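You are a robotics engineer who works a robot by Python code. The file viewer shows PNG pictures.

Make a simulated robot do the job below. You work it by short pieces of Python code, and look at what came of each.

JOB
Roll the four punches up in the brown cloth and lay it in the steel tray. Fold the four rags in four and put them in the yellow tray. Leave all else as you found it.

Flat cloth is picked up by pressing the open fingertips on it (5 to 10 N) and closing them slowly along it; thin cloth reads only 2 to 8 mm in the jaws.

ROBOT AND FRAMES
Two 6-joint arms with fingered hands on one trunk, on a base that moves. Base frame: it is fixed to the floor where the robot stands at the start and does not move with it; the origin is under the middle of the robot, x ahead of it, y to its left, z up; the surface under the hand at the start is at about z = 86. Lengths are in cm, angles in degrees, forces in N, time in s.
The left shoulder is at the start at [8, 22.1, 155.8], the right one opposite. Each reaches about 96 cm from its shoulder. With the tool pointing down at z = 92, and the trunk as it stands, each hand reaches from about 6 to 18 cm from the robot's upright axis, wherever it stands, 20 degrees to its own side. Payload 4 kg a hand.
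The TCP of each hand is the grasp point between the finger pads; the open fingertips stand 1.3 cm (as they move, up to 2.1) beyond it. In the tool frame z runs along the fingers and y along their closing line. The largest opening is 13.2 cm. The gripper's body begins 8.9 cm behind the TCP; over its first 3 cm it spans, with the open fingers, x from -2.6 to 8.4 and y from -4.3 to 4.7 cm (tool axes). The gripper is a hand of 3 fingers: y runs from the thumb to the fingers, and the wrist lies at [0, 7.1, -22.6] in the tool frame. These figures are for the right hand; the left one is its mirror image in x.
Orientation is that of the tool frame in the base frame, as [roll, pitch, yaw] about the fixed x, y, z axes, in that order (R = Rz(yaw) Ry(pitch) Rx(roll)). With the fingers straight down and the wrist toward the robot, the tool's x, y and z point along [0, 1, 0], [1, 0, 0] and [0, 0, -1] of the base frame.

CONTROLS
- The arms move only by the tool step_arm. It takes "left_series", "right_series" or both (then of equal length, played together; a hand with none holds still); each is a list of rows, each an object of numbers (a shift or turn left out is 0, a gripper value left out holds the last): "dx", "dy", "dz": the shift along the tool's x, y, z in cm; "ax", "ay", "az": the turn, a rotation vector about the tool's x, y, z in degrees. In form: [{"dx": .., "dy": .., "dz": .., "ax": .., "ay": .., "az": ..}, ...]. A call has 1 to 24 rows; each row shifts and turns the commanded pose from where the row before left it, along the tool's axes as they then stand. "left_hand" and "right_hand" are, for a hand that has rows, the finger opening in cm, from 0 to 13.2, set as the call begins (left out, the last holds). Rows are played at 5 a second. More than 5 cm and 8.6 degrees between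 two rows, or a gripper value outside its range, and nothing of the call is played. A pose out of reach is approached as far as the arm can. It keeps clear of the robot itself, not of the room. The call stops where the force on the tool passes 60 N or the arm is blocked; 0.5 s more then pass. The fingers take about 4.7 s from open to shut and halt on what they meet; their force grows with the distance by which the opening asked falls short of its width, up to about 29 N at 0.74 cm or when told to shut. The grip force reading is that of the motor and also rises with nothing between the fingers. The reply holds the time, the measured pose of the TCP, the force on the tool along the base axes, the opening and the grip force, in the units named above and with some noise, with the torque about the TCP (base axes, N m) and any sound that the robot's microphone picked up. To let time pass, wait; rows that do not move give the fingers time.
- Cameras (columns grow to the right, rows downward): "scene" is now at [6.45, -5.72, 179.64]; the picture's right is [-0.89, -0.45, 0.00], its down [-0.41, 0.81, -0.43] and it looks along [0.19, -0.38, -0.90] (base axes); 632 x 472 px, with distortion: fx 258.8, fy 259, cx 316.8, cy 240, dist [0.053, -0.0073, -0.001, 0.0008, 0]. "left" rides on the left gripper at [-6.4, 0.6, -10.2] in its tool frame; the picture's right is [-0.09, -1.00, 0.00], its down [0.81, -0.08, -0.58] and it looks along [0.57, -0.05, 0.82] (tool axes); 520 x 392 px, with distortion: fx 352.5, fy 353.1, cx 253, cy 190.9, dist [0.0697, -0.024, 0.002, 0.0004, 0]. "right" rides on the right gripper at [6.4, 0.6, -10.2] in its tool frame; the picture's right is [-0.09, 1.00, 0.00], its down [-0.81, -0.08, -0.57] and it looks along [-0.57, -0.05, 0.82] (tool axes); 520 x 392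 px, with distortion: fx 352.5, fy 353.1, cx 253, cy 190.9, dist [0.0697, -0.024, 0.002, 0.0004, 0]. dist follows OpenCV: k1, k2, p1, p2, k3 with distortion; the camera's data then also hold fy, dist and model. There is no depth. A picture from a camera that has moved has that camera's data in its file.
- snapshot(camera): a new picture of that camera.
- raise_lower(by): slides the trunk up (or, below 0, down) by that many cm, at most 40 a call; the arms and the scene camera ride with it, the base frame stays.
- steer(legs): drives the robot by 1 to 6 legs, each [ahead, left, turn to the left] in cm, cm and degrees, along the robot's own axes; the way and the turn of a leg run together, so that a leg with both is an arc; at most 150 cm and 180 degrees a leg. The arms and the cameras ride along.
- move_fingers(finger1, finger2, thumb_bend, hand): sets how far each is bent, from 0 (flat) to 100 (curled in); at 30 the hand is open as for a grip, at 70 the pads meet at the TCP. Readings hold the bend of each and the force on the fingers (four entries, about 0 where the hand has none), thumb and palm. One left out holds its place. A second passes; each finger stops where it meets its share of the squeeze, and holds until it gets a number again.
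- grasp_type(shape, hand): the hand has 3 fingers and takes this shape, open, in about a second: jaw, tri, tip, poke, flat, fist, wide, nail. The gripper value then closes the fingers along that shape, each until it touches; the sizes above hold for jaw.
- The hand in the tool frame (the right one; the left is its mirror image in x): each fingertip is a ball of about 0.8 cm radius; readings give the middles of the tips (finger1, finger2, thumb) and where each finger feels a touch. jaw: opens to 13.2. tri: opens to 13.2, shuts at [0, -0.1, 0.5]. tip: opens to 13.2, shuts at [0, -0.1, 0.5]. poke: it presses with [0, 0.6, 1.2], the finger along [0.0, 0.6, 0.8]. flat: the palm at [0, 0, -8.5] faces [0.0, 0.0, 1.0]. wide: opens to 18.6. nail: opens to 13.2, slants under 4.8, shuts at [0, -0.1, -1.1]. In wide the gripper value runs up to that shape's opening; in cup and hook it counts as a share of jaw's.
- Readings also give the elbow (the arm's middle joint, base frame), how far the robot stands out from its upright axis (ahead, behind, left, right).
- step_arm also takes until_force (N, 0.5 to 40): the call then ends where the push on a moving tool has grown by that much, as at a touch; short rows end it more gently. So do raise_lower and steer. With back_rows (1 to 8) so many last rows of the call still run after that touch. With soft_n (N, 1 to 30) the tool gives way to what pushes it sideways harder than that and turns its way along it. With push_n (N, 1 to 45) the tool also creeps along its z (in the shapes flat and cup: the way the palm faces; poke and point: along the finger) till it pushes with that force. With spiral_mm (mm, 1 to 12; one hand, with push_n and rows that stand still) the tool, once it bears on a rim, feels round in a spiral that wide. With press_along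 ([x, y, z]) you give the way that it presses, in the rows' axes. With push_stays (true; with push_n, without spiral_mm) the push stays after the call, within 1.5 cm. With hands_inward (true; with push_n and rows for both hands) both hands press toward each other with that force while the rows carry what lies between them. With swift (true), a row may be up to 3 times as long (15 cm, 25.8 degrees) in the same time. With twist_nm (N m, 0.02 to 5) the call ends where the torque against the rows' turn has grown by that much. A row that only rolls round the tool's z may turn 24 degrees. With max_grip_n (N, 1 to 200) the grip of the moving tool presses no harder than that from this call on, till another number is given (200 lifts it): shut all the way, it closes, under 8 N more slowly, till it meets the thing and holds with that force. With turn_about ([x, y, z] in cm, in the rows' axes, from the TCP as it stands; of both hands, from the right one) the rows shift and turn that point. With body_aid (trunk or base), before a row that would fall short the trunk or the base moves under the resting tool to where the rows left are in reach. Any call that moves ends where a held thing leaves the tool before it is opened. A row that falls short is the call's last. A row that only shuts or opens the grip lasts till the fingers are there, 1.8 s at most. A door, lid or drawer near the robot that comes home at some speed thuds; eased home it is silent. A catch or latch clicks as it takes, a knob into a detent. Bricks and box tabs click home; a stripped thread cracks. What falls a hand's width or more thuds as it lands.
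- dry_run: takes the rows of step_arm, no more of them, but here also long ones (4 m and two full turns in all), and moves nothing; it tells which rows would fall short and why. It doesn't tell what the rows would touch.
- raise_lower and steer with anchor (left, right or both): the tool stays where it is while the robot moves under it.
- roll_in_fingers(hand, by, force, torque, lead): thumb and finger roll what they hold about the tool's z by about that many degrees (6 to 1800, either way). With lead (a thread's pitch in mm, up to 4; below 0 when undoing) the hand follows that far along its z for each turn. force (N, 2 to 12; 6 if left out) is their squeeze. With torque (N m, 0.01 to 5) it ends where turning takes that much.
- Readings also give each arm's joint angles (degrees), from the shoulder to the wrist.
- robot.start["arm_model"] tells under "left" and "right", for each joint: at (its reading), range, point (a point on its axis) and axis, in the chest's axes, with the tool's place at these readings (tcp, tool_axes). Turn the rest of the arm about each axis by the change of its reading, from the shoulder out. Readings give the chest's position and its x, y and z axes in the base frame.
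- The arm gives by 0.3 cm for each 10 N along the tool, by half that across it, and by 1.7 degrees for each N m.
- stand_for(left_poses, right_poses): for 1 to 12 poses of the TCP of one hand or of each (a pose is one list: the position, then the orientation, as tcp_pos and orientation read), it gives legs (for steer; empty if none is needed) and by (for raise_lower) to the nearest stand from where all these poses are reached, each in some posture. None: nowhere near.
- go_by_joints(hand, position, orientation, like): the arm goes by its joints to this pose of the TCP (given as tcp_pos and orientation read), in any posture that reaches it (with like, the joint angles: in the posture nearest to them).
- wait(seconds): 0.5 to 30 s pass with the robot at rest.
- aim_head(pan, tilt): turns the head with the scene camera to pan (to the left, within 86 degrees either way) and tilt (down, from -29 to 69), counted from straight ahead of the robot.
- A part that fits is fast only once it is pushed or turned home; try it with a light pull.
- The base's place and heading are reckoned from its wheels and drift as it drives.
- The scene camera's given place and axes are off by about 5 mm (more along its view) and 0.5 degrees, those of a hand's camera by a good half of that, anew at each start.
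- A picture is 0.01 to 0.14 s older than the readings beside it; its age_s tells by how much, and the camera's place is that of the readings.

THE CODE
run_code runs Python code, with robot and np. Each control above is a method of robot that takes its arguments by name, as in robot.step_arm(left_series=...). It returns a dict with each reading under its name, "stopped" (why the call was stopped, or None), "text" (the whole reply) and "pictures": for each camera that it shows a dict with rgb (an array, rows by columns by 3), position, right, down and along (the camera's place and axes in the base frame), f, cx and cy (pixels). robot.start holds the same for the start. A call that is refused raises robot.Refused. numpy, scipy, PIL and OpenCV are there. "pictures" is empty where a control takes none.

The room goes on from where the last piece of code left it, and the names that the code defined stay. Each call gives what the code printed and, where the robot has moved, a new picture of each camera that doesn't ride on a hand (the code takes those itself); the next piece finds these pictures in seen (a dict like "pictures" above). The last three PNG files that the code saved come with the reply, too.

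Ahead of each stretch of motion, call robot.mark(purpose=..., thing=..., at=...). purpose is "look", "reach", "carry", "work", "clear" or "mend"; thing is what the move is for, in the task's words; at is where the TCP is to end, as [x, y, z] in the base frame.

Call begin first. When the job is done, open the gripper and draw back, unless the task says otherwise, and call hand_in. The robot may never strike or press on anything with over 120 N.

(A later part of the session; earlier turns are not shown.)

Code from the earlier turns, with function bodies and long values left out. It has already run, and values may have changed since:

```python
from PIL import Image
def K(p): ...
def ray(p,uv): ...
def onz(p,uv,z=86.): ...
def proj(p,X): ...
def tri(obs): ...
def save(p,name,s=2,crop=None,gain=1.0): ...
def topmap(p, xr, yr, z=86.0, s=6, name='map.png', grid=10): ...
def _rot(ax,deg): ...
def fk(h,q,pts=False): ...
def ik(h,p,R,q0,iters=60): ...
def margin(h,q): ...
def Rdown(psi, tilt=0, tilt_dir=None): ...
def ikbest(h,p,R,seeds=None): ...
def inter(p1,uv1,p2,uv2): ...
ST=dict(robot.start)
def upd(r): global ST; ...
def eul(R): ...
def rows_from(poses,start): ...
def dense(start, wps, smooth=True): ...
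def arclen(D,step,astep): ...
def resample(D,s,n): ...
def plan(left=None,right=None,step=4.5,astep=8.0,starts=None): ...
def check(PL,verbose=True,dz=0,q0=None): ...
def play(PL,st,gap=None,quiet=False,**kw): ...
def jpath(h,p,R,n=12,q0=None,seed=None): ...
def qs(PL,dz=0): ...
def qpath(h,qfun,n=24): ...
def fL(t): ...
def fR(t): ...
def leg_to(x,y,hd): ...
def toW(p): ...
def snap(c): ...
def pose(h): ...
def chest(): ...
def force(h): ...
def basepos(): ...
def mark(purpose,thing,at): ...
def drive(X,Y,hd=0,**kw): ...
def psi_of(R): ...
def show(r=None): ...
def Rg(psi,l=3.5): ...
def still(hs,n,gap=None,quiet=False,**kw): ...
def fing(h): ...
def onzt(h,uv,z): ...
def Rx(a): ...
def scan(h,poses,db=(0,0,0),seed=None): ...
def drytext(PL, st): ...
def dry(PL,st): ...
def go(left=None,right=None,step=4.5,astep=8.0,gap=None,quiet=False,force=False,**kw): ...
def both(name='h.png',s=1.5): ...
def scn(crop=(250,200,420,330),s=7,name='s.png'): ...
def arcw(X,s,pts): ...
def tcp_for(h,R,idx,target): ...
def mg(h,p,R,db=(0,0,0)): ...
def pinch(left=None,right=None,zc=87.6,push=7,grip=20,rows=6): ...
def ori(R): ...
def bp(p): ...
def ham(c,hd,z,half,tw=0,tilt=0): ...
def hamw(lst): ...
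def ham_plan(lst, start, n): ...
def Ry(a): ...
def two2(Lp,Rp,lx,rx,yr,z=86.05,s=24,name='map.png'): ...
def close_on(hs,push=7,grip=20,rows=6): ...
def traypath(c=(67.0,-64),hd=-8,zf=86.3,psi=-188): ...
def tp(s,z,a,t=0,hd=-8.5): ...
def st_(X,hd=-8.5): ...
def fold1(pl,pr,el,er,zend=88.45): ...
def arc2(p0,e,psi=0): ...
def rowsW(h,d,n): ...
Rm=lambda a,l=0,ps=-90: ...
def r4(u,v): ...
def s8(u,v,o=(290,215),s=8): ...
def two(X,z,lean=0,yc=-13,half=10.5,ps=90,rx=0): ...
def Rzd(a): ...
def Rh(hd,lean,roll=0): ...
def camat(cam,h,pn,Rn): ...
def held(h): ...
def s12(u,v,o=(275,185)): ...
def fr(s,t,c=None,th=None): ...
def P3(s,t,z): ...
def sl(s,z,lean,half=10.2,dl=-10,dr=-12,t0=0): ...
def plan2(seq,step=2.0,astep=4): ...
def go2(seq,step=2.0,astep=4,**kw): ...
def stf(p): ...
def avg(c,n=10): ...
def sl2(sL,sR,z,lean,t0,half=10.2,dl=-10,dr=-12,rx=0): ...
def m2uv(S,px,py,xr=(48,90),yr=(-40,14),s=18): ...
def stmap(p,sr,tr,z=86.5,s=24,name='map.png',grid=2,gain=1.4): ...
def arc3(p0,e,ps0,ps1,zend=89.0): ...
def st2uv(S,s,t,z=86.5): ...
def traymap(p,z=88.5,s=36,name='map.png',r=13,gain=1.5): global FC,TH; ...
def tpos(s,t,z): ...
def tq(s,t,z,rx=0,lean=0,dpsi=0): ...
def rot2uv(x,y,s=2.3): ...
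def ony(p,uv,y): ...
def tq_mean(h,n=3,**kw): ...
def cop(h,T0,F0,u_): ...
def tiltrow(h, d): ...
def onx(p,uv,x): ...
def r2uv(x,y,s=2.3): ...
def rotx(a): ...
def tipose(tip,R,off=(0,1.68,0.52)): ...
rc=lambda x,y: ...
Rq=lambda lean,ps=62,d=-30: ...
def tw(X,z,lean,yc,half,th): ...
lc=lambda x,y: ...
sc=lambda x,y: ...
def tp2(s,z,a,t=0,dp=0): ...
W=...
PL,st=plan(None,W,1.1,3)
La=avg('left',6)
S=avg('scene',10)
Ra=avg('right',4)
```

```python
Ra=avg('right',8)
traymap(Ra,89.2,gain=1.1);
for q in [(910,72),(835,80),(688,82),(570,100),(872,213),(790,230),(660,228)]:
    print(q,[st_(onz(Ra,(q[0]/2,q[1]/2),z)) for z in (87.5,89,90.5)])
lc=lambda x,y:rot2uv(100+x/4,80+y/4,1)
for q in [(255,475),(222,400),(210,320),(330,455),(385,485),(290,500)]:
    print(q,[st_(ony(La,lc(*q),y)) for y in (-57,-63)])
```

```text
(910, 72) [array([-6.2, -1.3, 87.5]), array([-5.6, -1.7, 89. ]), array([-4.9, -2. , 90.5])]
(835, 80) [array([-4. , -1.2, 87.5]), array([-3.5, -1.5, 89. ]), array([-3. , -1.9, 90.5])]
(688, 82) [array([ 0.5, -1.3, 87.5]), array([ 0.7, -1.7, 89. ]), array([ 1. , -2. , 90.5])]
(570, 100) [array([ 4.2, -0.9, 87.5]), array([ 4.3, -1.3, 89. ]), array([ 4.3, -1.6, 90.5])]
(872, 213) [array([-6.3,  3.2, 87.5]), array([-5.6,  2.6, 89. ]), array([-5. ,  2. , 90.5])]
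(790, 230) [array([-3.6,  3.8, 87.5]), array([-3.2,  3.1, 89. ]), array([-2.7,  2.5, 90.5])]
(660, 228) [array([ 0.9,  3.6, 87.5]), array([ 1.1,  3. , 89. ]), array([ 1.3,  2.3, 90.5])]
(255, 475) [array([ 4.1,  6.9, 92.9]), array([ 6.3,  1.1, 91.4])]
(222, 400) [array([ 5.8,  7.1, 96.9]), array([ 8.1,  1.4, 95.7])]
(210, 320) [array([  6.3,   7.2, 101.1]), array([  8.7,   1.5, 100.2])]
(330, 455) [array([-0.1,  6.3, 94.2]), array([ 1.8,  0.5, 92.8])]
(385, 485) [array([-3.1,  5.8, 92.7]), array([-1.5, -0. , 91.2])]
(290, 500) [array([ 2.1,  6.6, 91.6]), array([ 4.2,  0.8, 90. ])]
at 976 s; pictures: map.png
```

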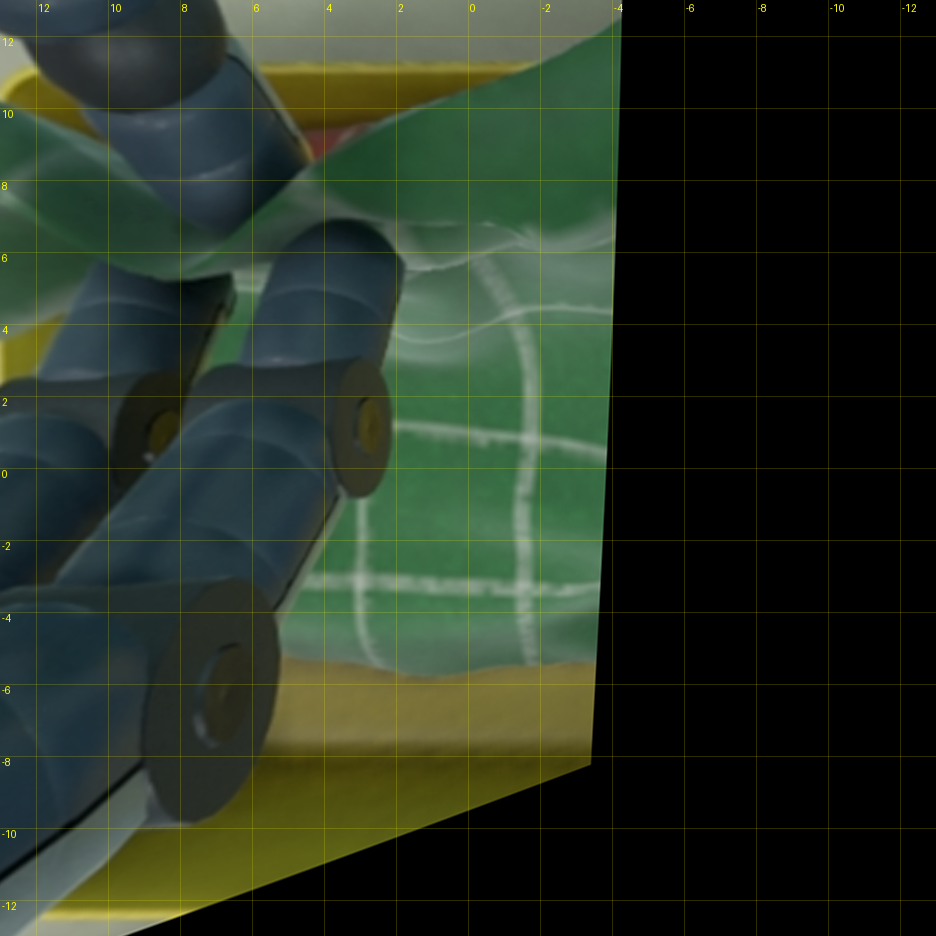

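```python
W=[tp2(4.9,99.6,0,-0.2,0),tp2(2.7,98.1,-6,0.2,-2),tp2(0.2,96.3,-12,0.6,-4),tp2(-1.7,94.5,-16,0.8,-4),tp2(-2.4,93.5,-17,0.9,-4)]
mark('work','green rag',W[-1][0])
PL,st=plan(None,W,1.0,3);print(drytext(PL,st));check(PL)
go(right=W,step=1.0,astep=3)
print(held('right'))
La=avg('left',6);S=avg('scene',10);Ra=avg('right',4)
Image.fromarray(np.rot90(La['rgb'],1)).crop((120,120,260,250)).resize((980,910),Image.LANCZOS).save('l.png')
save(Ra,'r.png',s=2,gain=1.2)
traymap(S,91);
```

```text
every row is in reach
right rows 13 min margin 13 err 0.02 maxjump 3 end q [ 31.  27.   0.  57.   8. -62. 159.]
t=979.3 stop=None
 left [ 56.58   8.36 107.02] psi 90 z[ 0.67 -0.66 -0.35] F[-5.71  5.79  4.9 ] gap 10.90 grip 0.0
 right [ 63.84 -61.95  93.49] psi 168 z[-0.29  0.06 -0.96] F[ 0.36 -1.    0.1 ] gap 0.00 grip 19.6
1.56
at 980 s; pictures: scene, l.png, r.png, map.png
```

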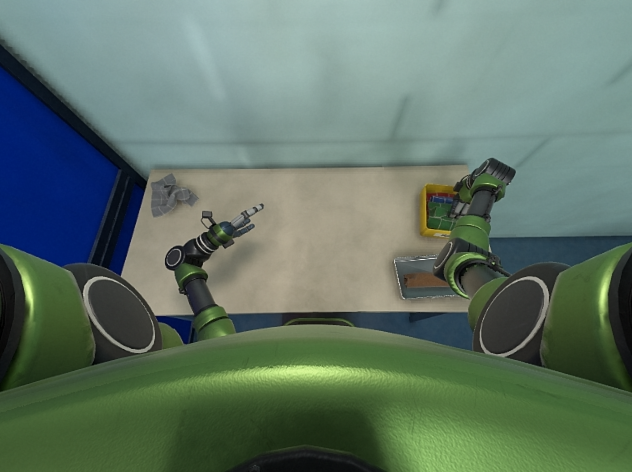

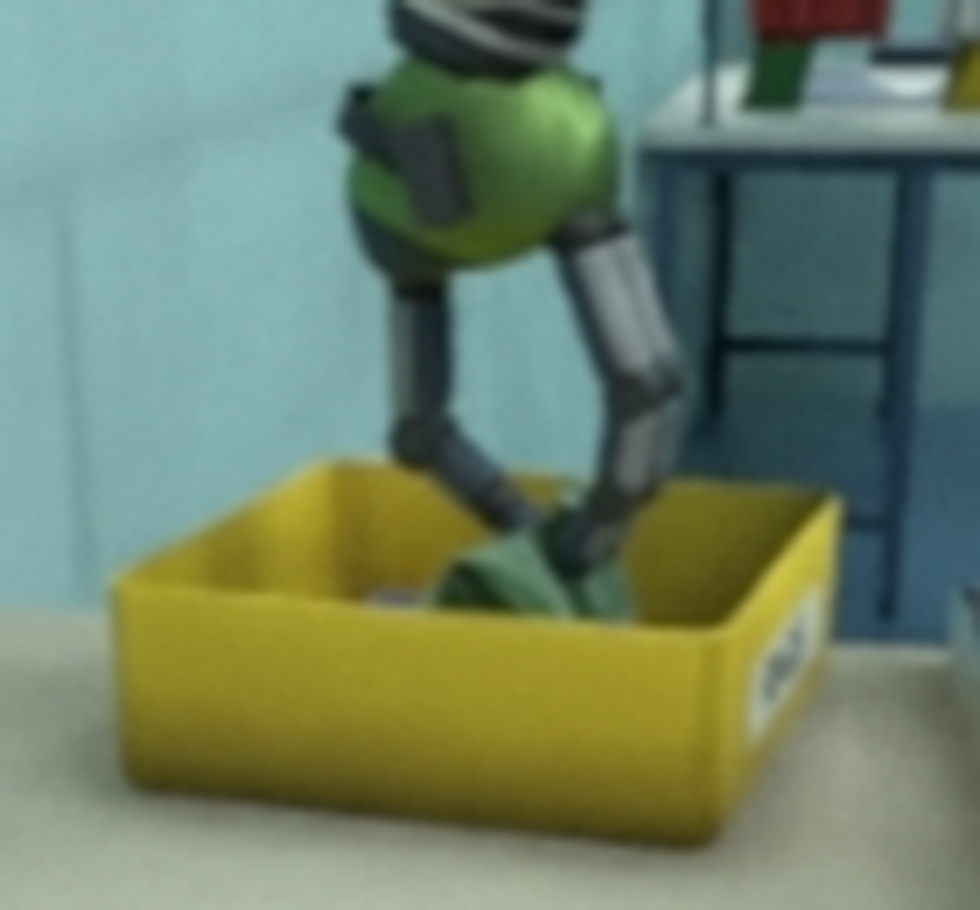

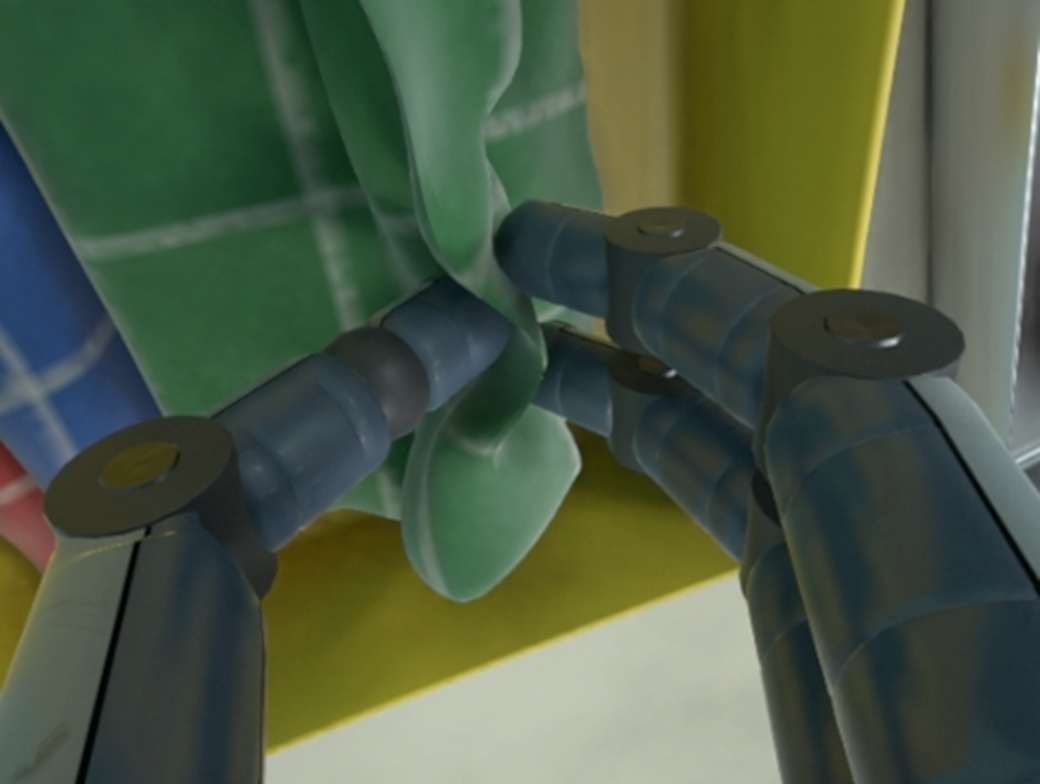

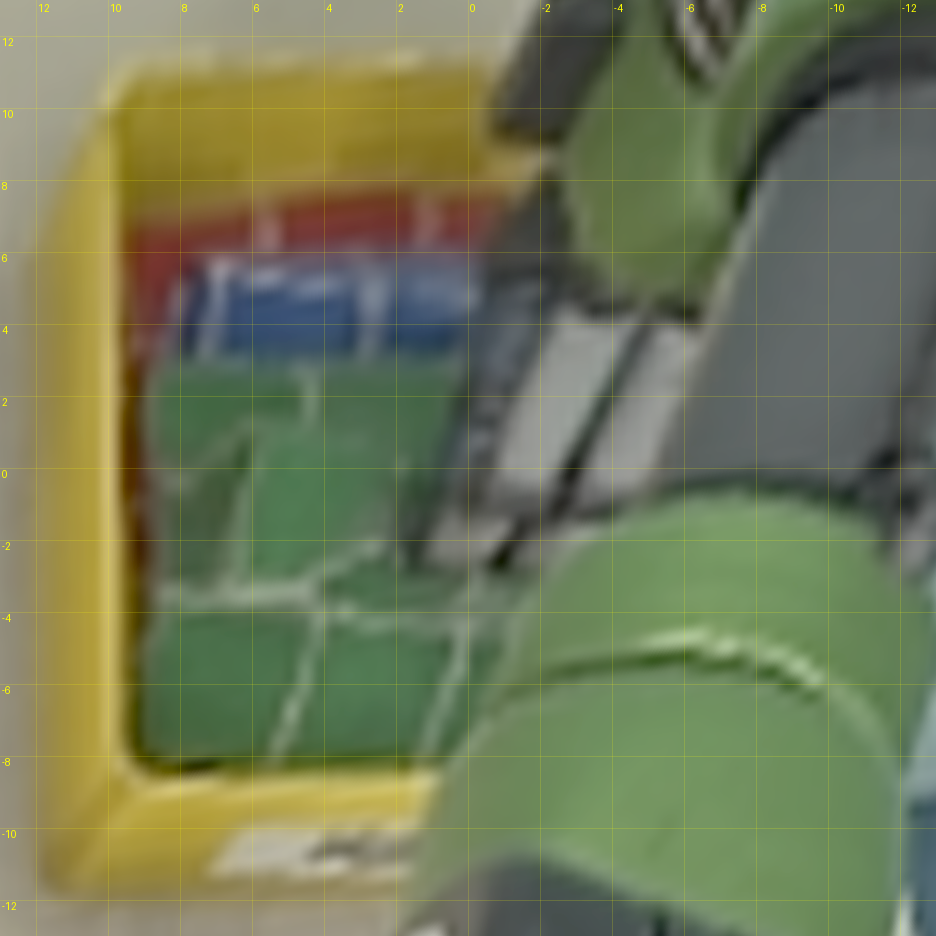

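```python
for q in [(80,245),(310,200),(580,95),(600,190),(515,60),(578,462)]:
    print(q,[st_(onz(Ra,(q[0]/2,q[1]/2),z)) for z in (88,90,91,92)])
mark('clear','green rag',tp2(-1,100,-8,0,-4)[0])
go(right=[tp2(-2.6,93.4,-17,0.9,-4)],step=0.05,astep=1,gap={'right':2.6},quiet=True)
print(ST['right_finger_gap'])
Ra=avg('right',3);a0=Ra['rgb']
go(right=[tp2(-4.6,93.6,-19,0.9,-4),tp2(-5.2,95,-18,0.9,-4),tp2(-3,98.5,-12,-1,-4),tp2(-1,101,-6,-3,-4)],step=0.9,astep=3)
La=avg('left',6);S=avg('scene',10);Ra=avg('right',4)
Image.fromarray(np.rot90(La['rgb'],1)).crop((120,120,260,250)).resize((980,910),Image.LANCZOS).save('l.png')
save(np.hstack([a0,Ra['rgb']]),'r.png',s=1.7,gain=1.2)
traymap(S,91);
```

```text
(80, 245) [array([ 4.6, -0.9, 88. ]), array([ 3.9, -1.5, 90. ]), array([ 3.6, -1.8, 91. ]), array([ 3.3, -2.1, 92. ])]
(310, 200) [array([ 0.1, -0.6, 88. ]), array([-0. , -1.3, 90. ]), array([-0. , -1.6, 91. ]), array([-0.1, -2. , 92. ])]
(580, 95) [array([-6.2, -1.4, 88. ]), array([-5.5, -1.9, 90. ]), array([-5.1, -2.2, 91. ]), array([-4.7, -2.5, 92. ])]
(600, 190) [array([-6.5,  0.9, 88. ]), array([-5.7,  0. , 90. ]), array([-5.4, -0.4, 91. ]), array([-5. , -0.8, 92. ])]
(515, 60) [array([-4.9, -2.4, 88. ]), array([-4.3, -2.8, 90. ]), array([-4., -3., 91.]), array([-3.7, -3.2, 92. ])]
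(578, 462) [array([-5.1,  9.2, 88. ]), array([-4.5,  7.3, 90. ]), array([-4.2,  6.3, 91. ]), array([-3.9,  5.3, 92. ])]
2.64
t=985.4 stop=None
 left [ 56.57   8.35 107.03] psi 90 z[ 0.67 -0.66 -0.35] F[-5.87  5.08  4.9 ] gap 10.90 grip 0.0
 right [ 64.61 -66.05 101.01] psi 168 z[-0.1   0.02 -0.99] F[ 0.01 -0.81 -1.  ] gap 2.64 grip 0.0
at 985 s; pictures: scene, l.png, r.png, map.png
```

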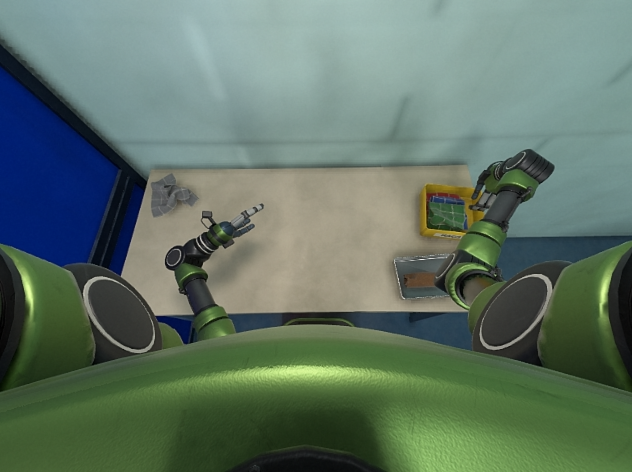

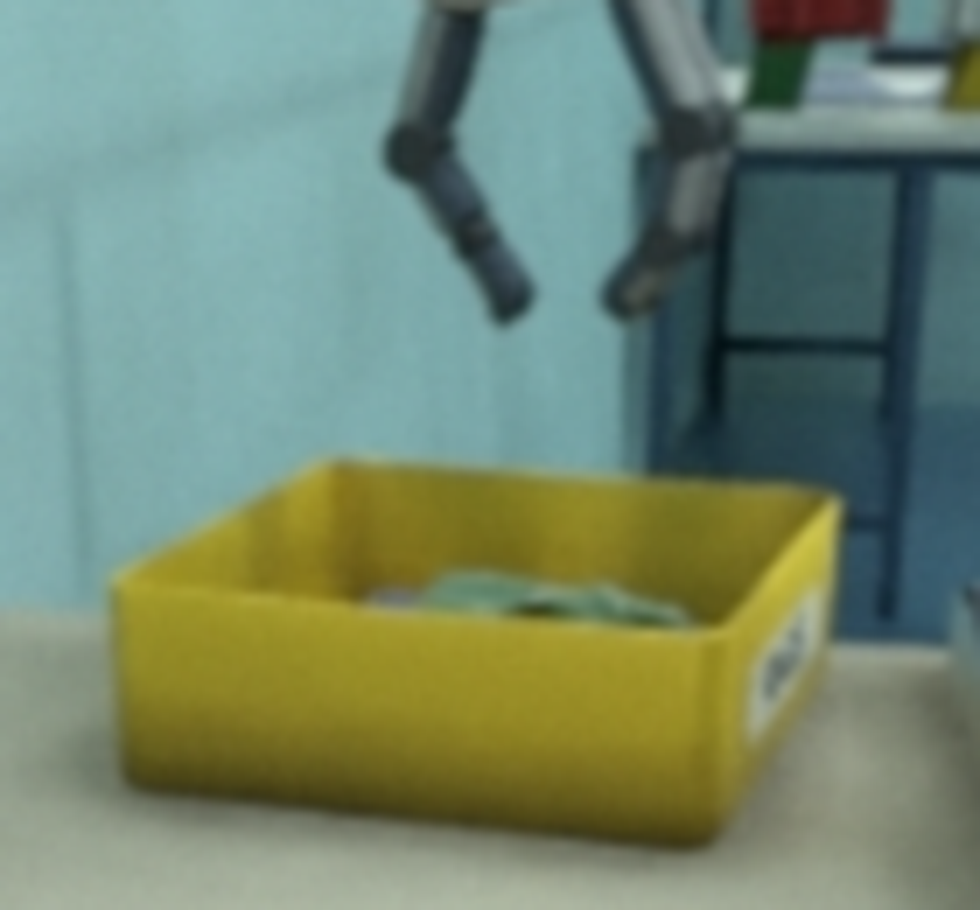

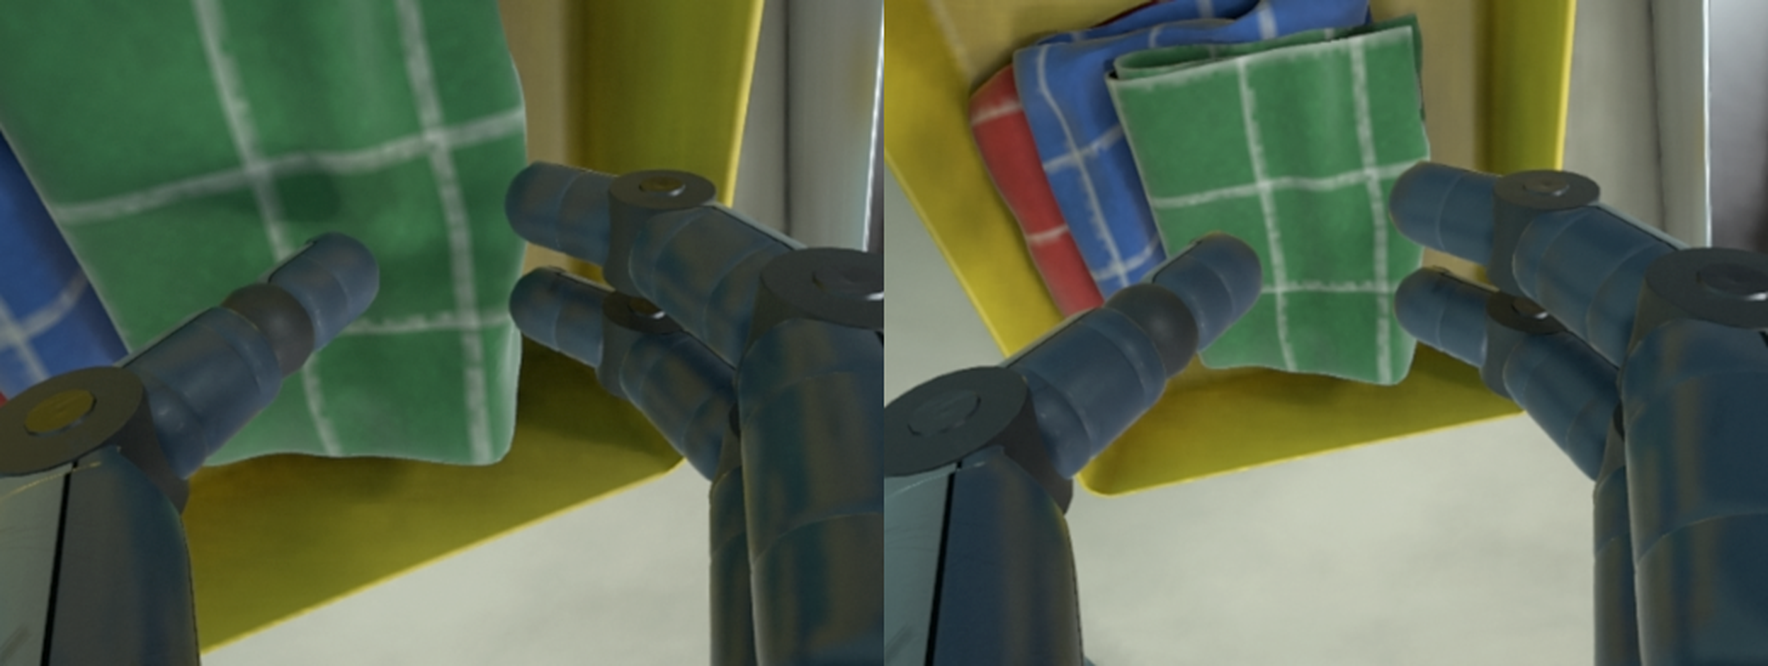

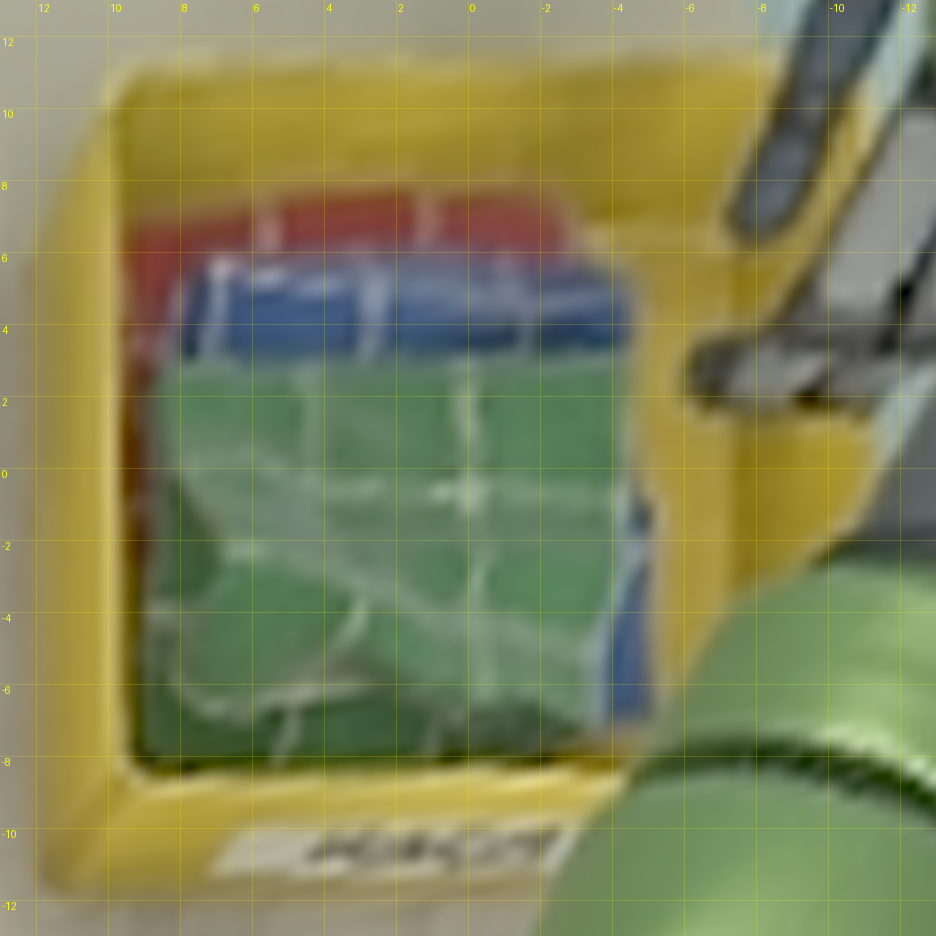

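```python
S=avg('scene',24);Ra=avg('right',10)
save(S,'s.png',s=16,crop=(418,182,490,240),gain=1.3)
save(Ra,'r.png',s=3.5,crop=(30,0,380,290),gain=1.2)
traymap(Ra,90,gain=1.1);
```

```text
at 985 s; pictures: s.png, r.png, map.png
```

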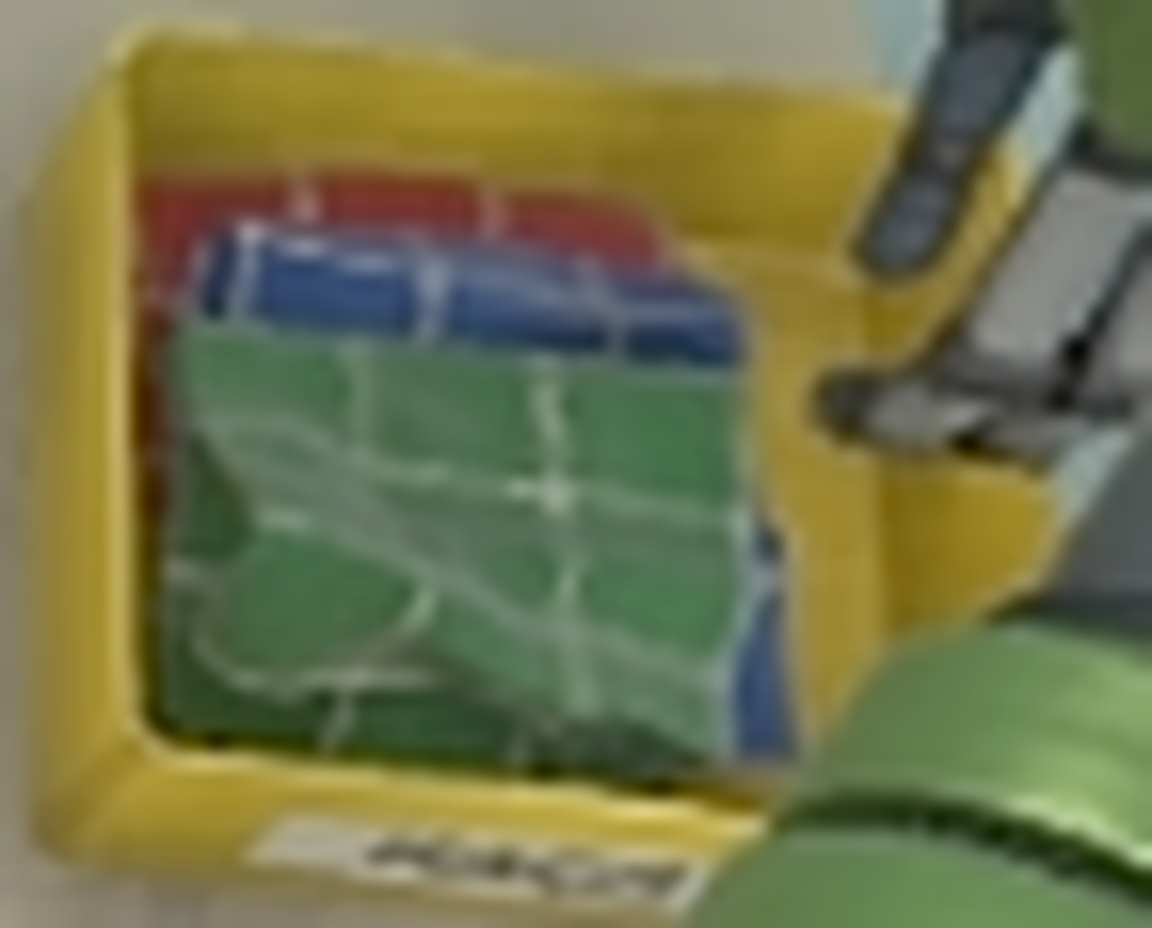

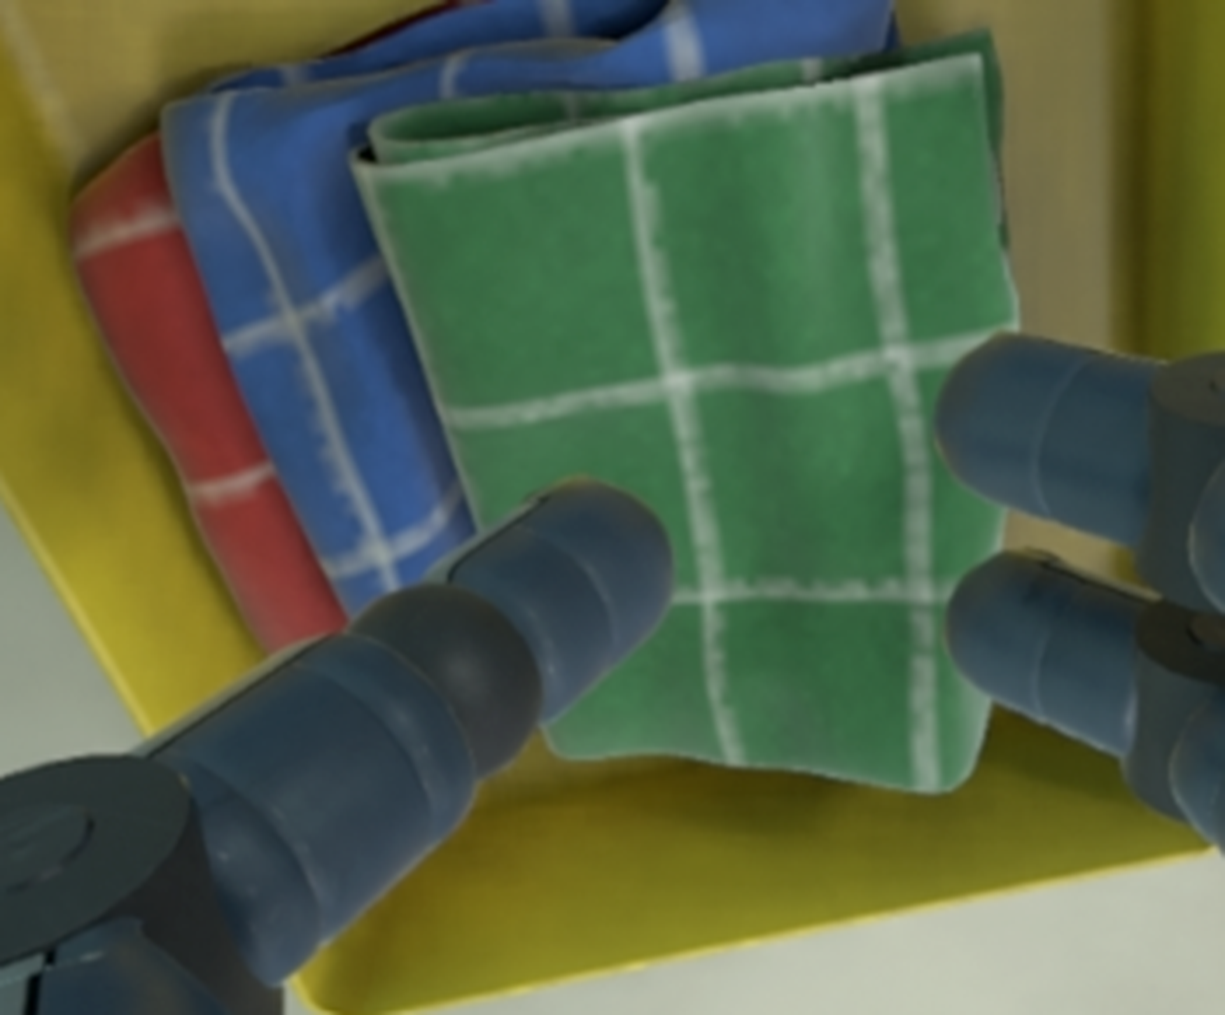

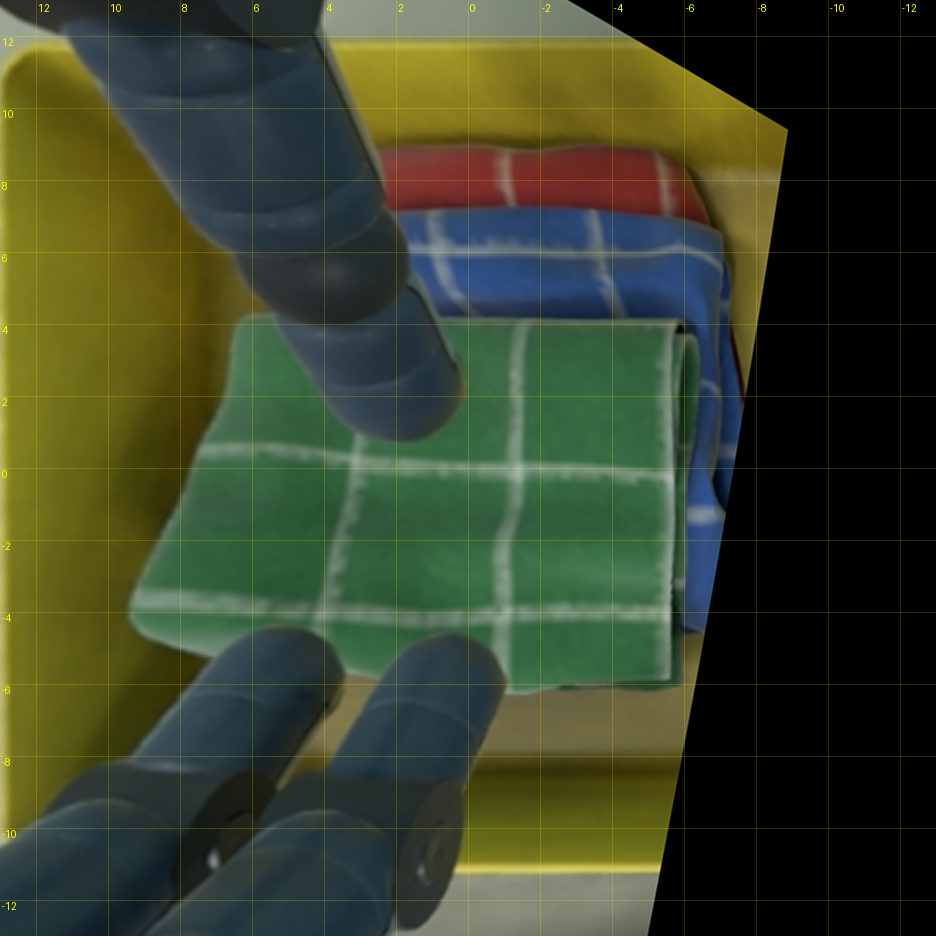

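```python
W=[tp2(-10,101,18,-3,4)]
mark('clear','green rag',W[-1][0])
PL,st=plan(None,W,2,5);print(drytext(PL,st));check(PL)
go(right=W,step=2,astep=5,gap={'right':5})
Ra=avg('right',10)
save(Ra,'r.png',s=2.6,gain=1.25)
```

```text
every row is in reach
right rows 6 min margin 21 err 0.00 maxjump 6 end q [ 50.   1.   0.  98.  44. -60. 125.]
t=987.3 stop=None
 left [ 56.61   8.38 107.01] psi 90 z[ 0.67 -0.66 -0.35] F[-6.09  5.09  4.6 ] gap 10.90 grip 0.0
 right [ 55.88 -64.64 100.98] psi 175 z[ 0.31 -0.02 -0.95] F[ 1.22 -0.68 -0.9 ] gap 4.99 grip 0.1
at 987 s; pictures: scene, r.png
```

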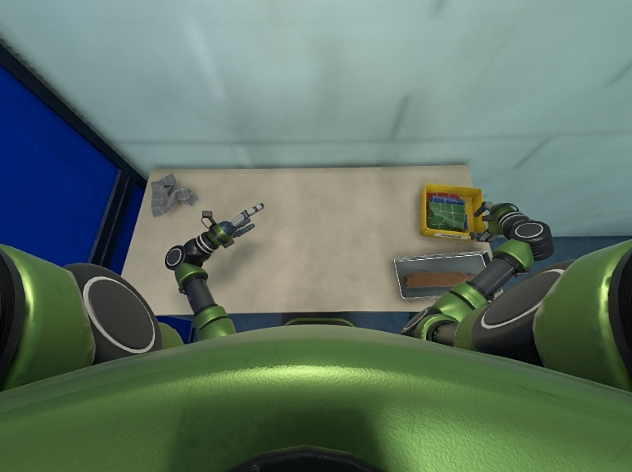

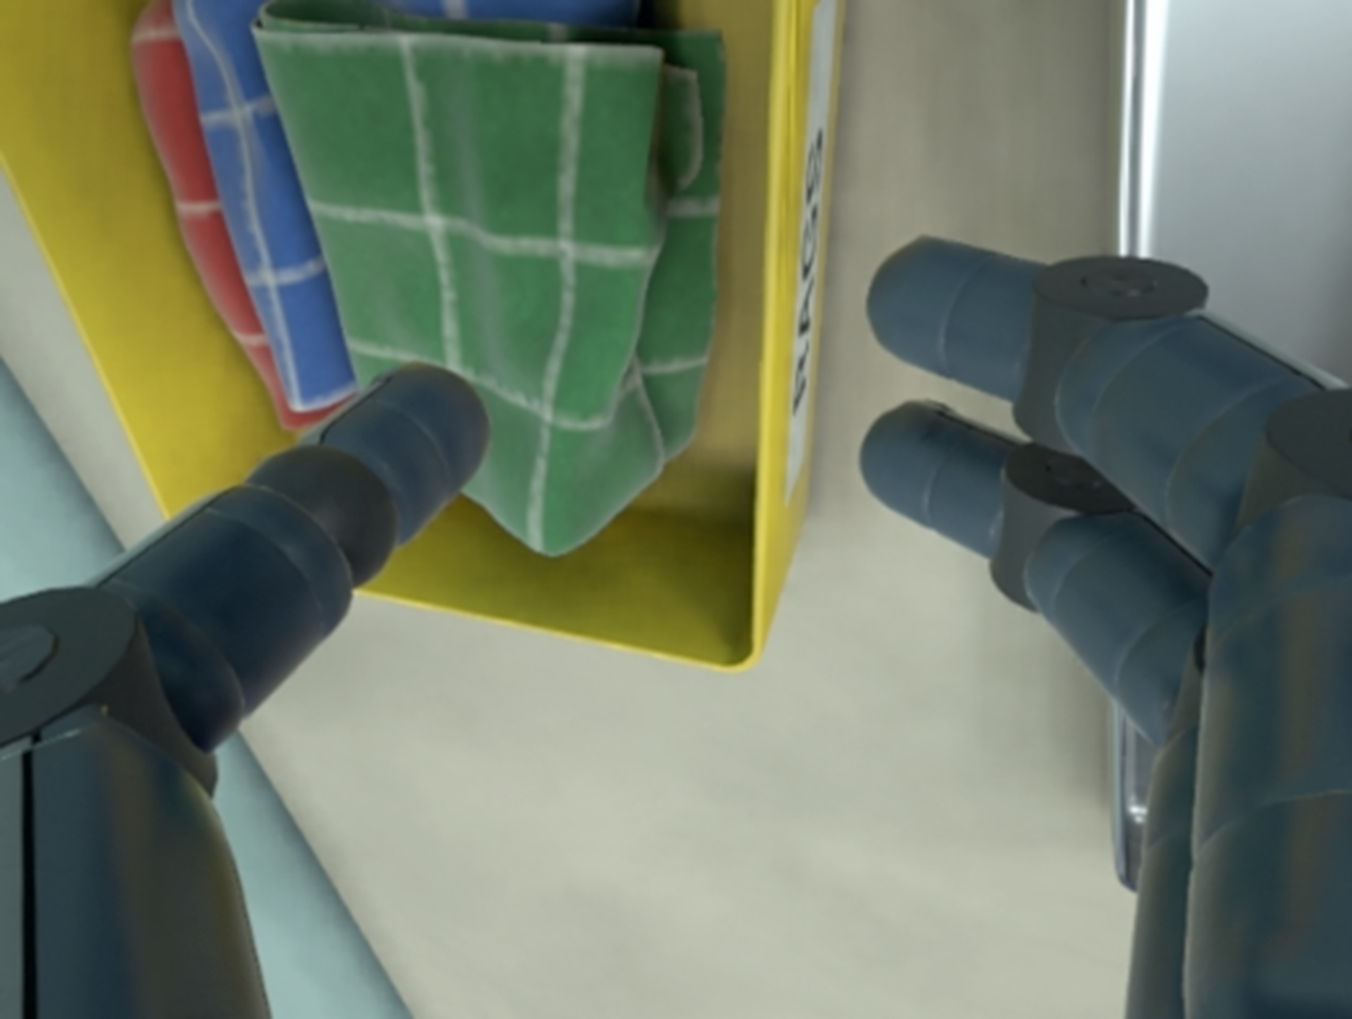

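```python
mark('reach','grey rag',[66,40,104])
WR=[([54,-52,104],Rdown(-150,18,-10)),([52,-38,104],Rdown(-105,20,0))]
WL=[([60,10,105],Rx(-30)@Ry(26)@Rdown(90)),([63,11,103],Rdown(90,12,0))]
PL,st=plan(WL,WR,3,7.5);print(drytext(PL,st));check(PL)
go(left=WL,right=WR,step=3,astep=7.5,gap={'left':2.4,'right':5})
print(ST['left_elbow'] if 'left_elbow' in ST else [k for k in ST])
```

```text
every row is in reach
left rows 11 min margin 15 err 0.00 maxjump 6 end q [  11.    6.    0.  100.   42. -100.   85.]
right rows 11 min margin 22 err 0.00 maxjump 5 end q [ 23. -15.   0. 121.  47. -93.  83.]
t=990.8 stop=None
 left [ 62.95  11.09 103.04] psi 90 z[ 0.21  0.   -0.98] F[-2.47  2.97  1.7 ] gap 2.38 grip 0.0
 right [ 51.92 -38.05 103.99] psi -104 z[ 0.34  0.   -0.94] F[ 0.04 -0.14 -1.2 ] gap 4.99 grip 0.1
[22.2, -16.0, 119.0]
at 991 s; pictures: scene
```

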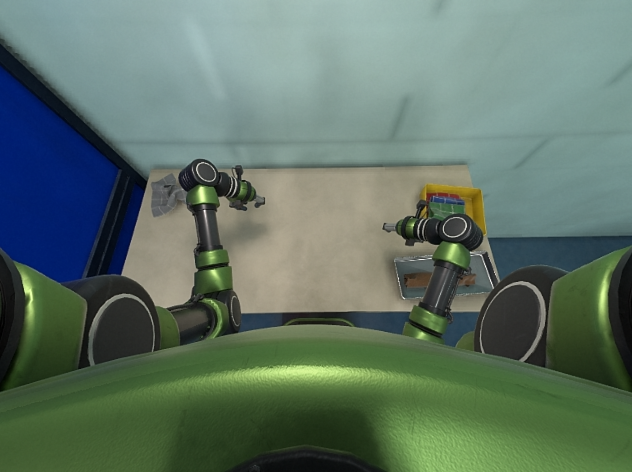

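```python
drive(12,16,0)
show()
W=[([70,42,102],Rdown(90,36,0))]
PL,st=plan(W,None,2.5,6);print(drytext(PL,st));check(PL)
go(left=W,step=2.5,astep=6)
La=avg('left',10);S=avg('scene',10)
save(La,'l.png',s=2.4,gain=1.15)
topmap(La,(60,92),(30,62),z=86.4,s=32,name='m2.png',grid=2);
```

```text
base [11.6  15.99  0.  ] None
t=993.0 stop=None
 left [ 65.31  38.69 103.13] psi 90 z[ 0.21  0.   -0.98] F[-2.57  2.79  2.1 ] gap 2.38 grip 0.0
 right [ 54.48 -10.43 103.87] psi -104 z[ 0.34  0.   -0.94] F[ 0.4  -0.11 -1.  ] gap 4.99 grip 0.0
every row is in reach
left rows 4 min margin 19 err 0.00 maxjump 7 end q [ 17.   1.   0.  98.  49. -82.  60.]
t=994.3 stop=None
 left [ 70.02  42.35 101.96] psi 90 z[ 0.59 -0.   -0.81] F[-3.43  4.53  1.9 ] gap 2.38 grip 0.0
 right [ 54.5  -10.11 103.93] psi -104 z[ 0.34 -0.   -0.94] F[ 0.09 -0.05 -1.4 ] gap 4.99 grip 0.0
at 994 s; pictures: scene, l.png, m2.png
```

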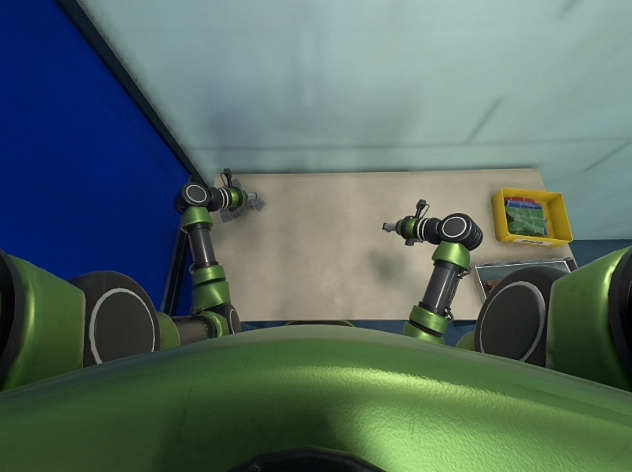

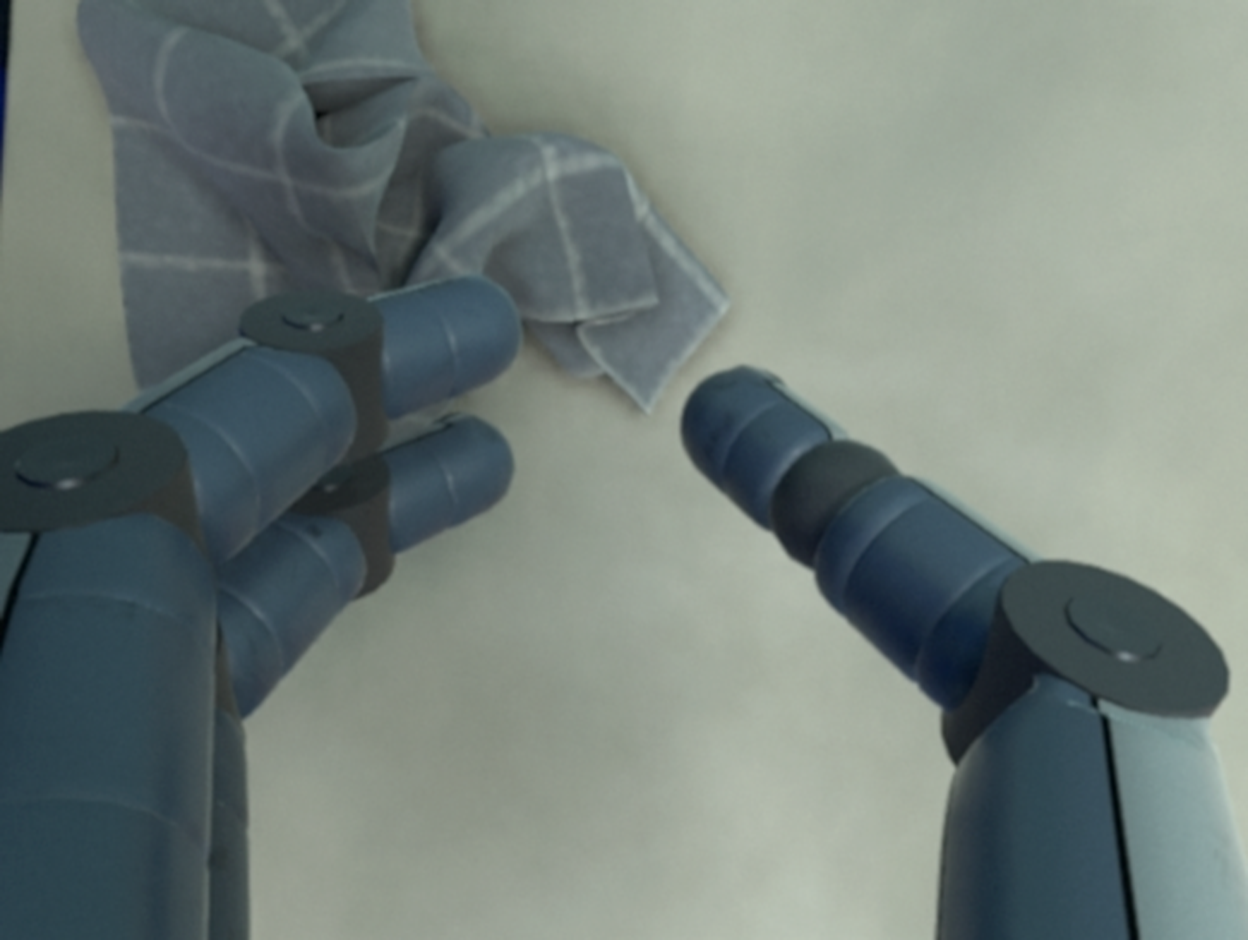

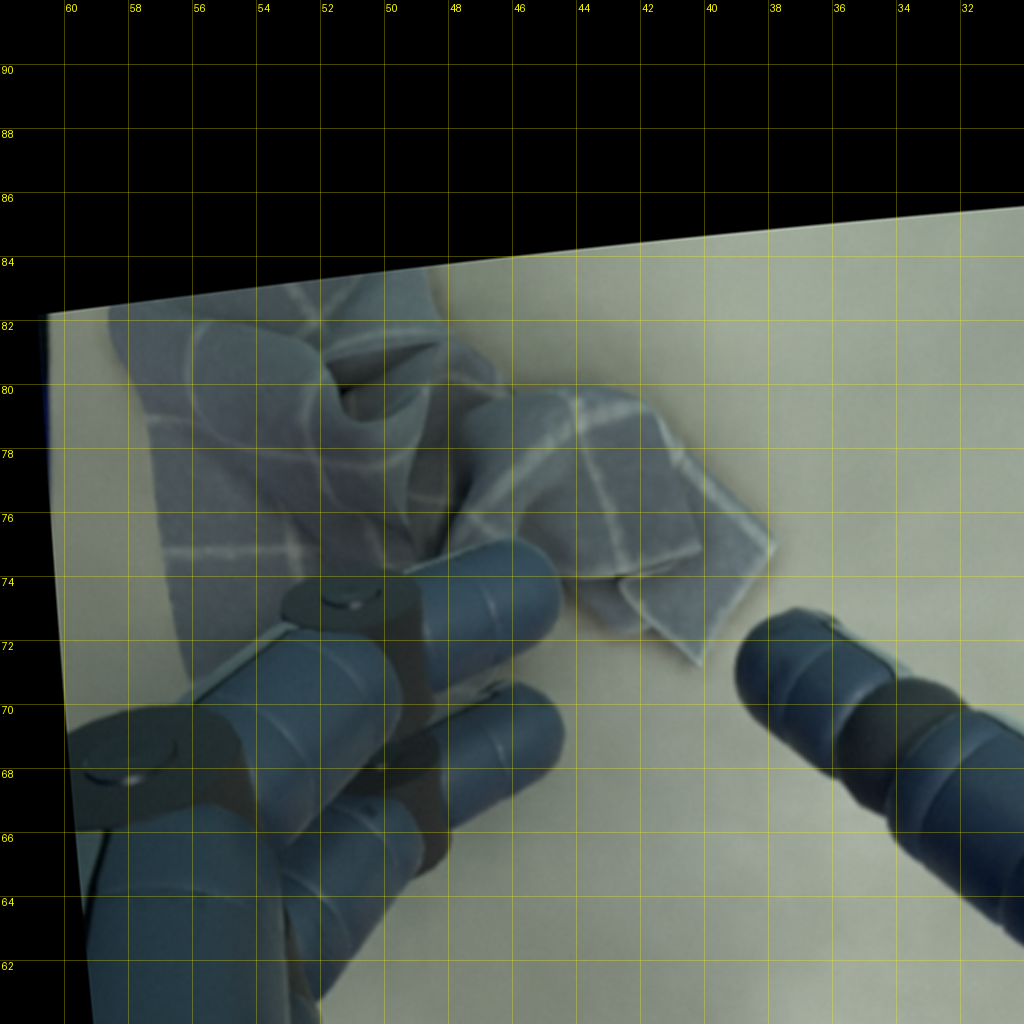

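```python
La1=La
mark('look','grey rag',[62,46,100])
W=[([62.5,46,100],Rdown(90,38,0))]
PL,st=plan(W,None,2.5,6);print(drytext(PL,st));check(PL)
go(left=W,step=2.5,astep=6)
La=avg('left',10)
save(La,'l.png',s=2.4,gain=1.15)
topmap(La,(58,82),(34,62),z=86.4,s=40,name='m2.png',grid=2);
```

```text
every row is in reach
left rows 4 min margin 29 err 0.00 maxjump 3 end q [ 27.  -9.   0. 104.  52. -86.  49.]
t=995.7 stop=None
 left [62.53 45.89 99.95] psi 90 z[ 0.62 -0.   -0.79] F[-3.61  4.63  2.4 ] gap 2.38 grip 0.1
 right [ 54.5  -10.11 103.93] psi -104 z[ 0.34 -0.   -0.94] F[ 0.35 -0.19 -1.  ] gap 4.99 grip 0.1
at 996 s; pictures: scene, l.png, m2.png
```

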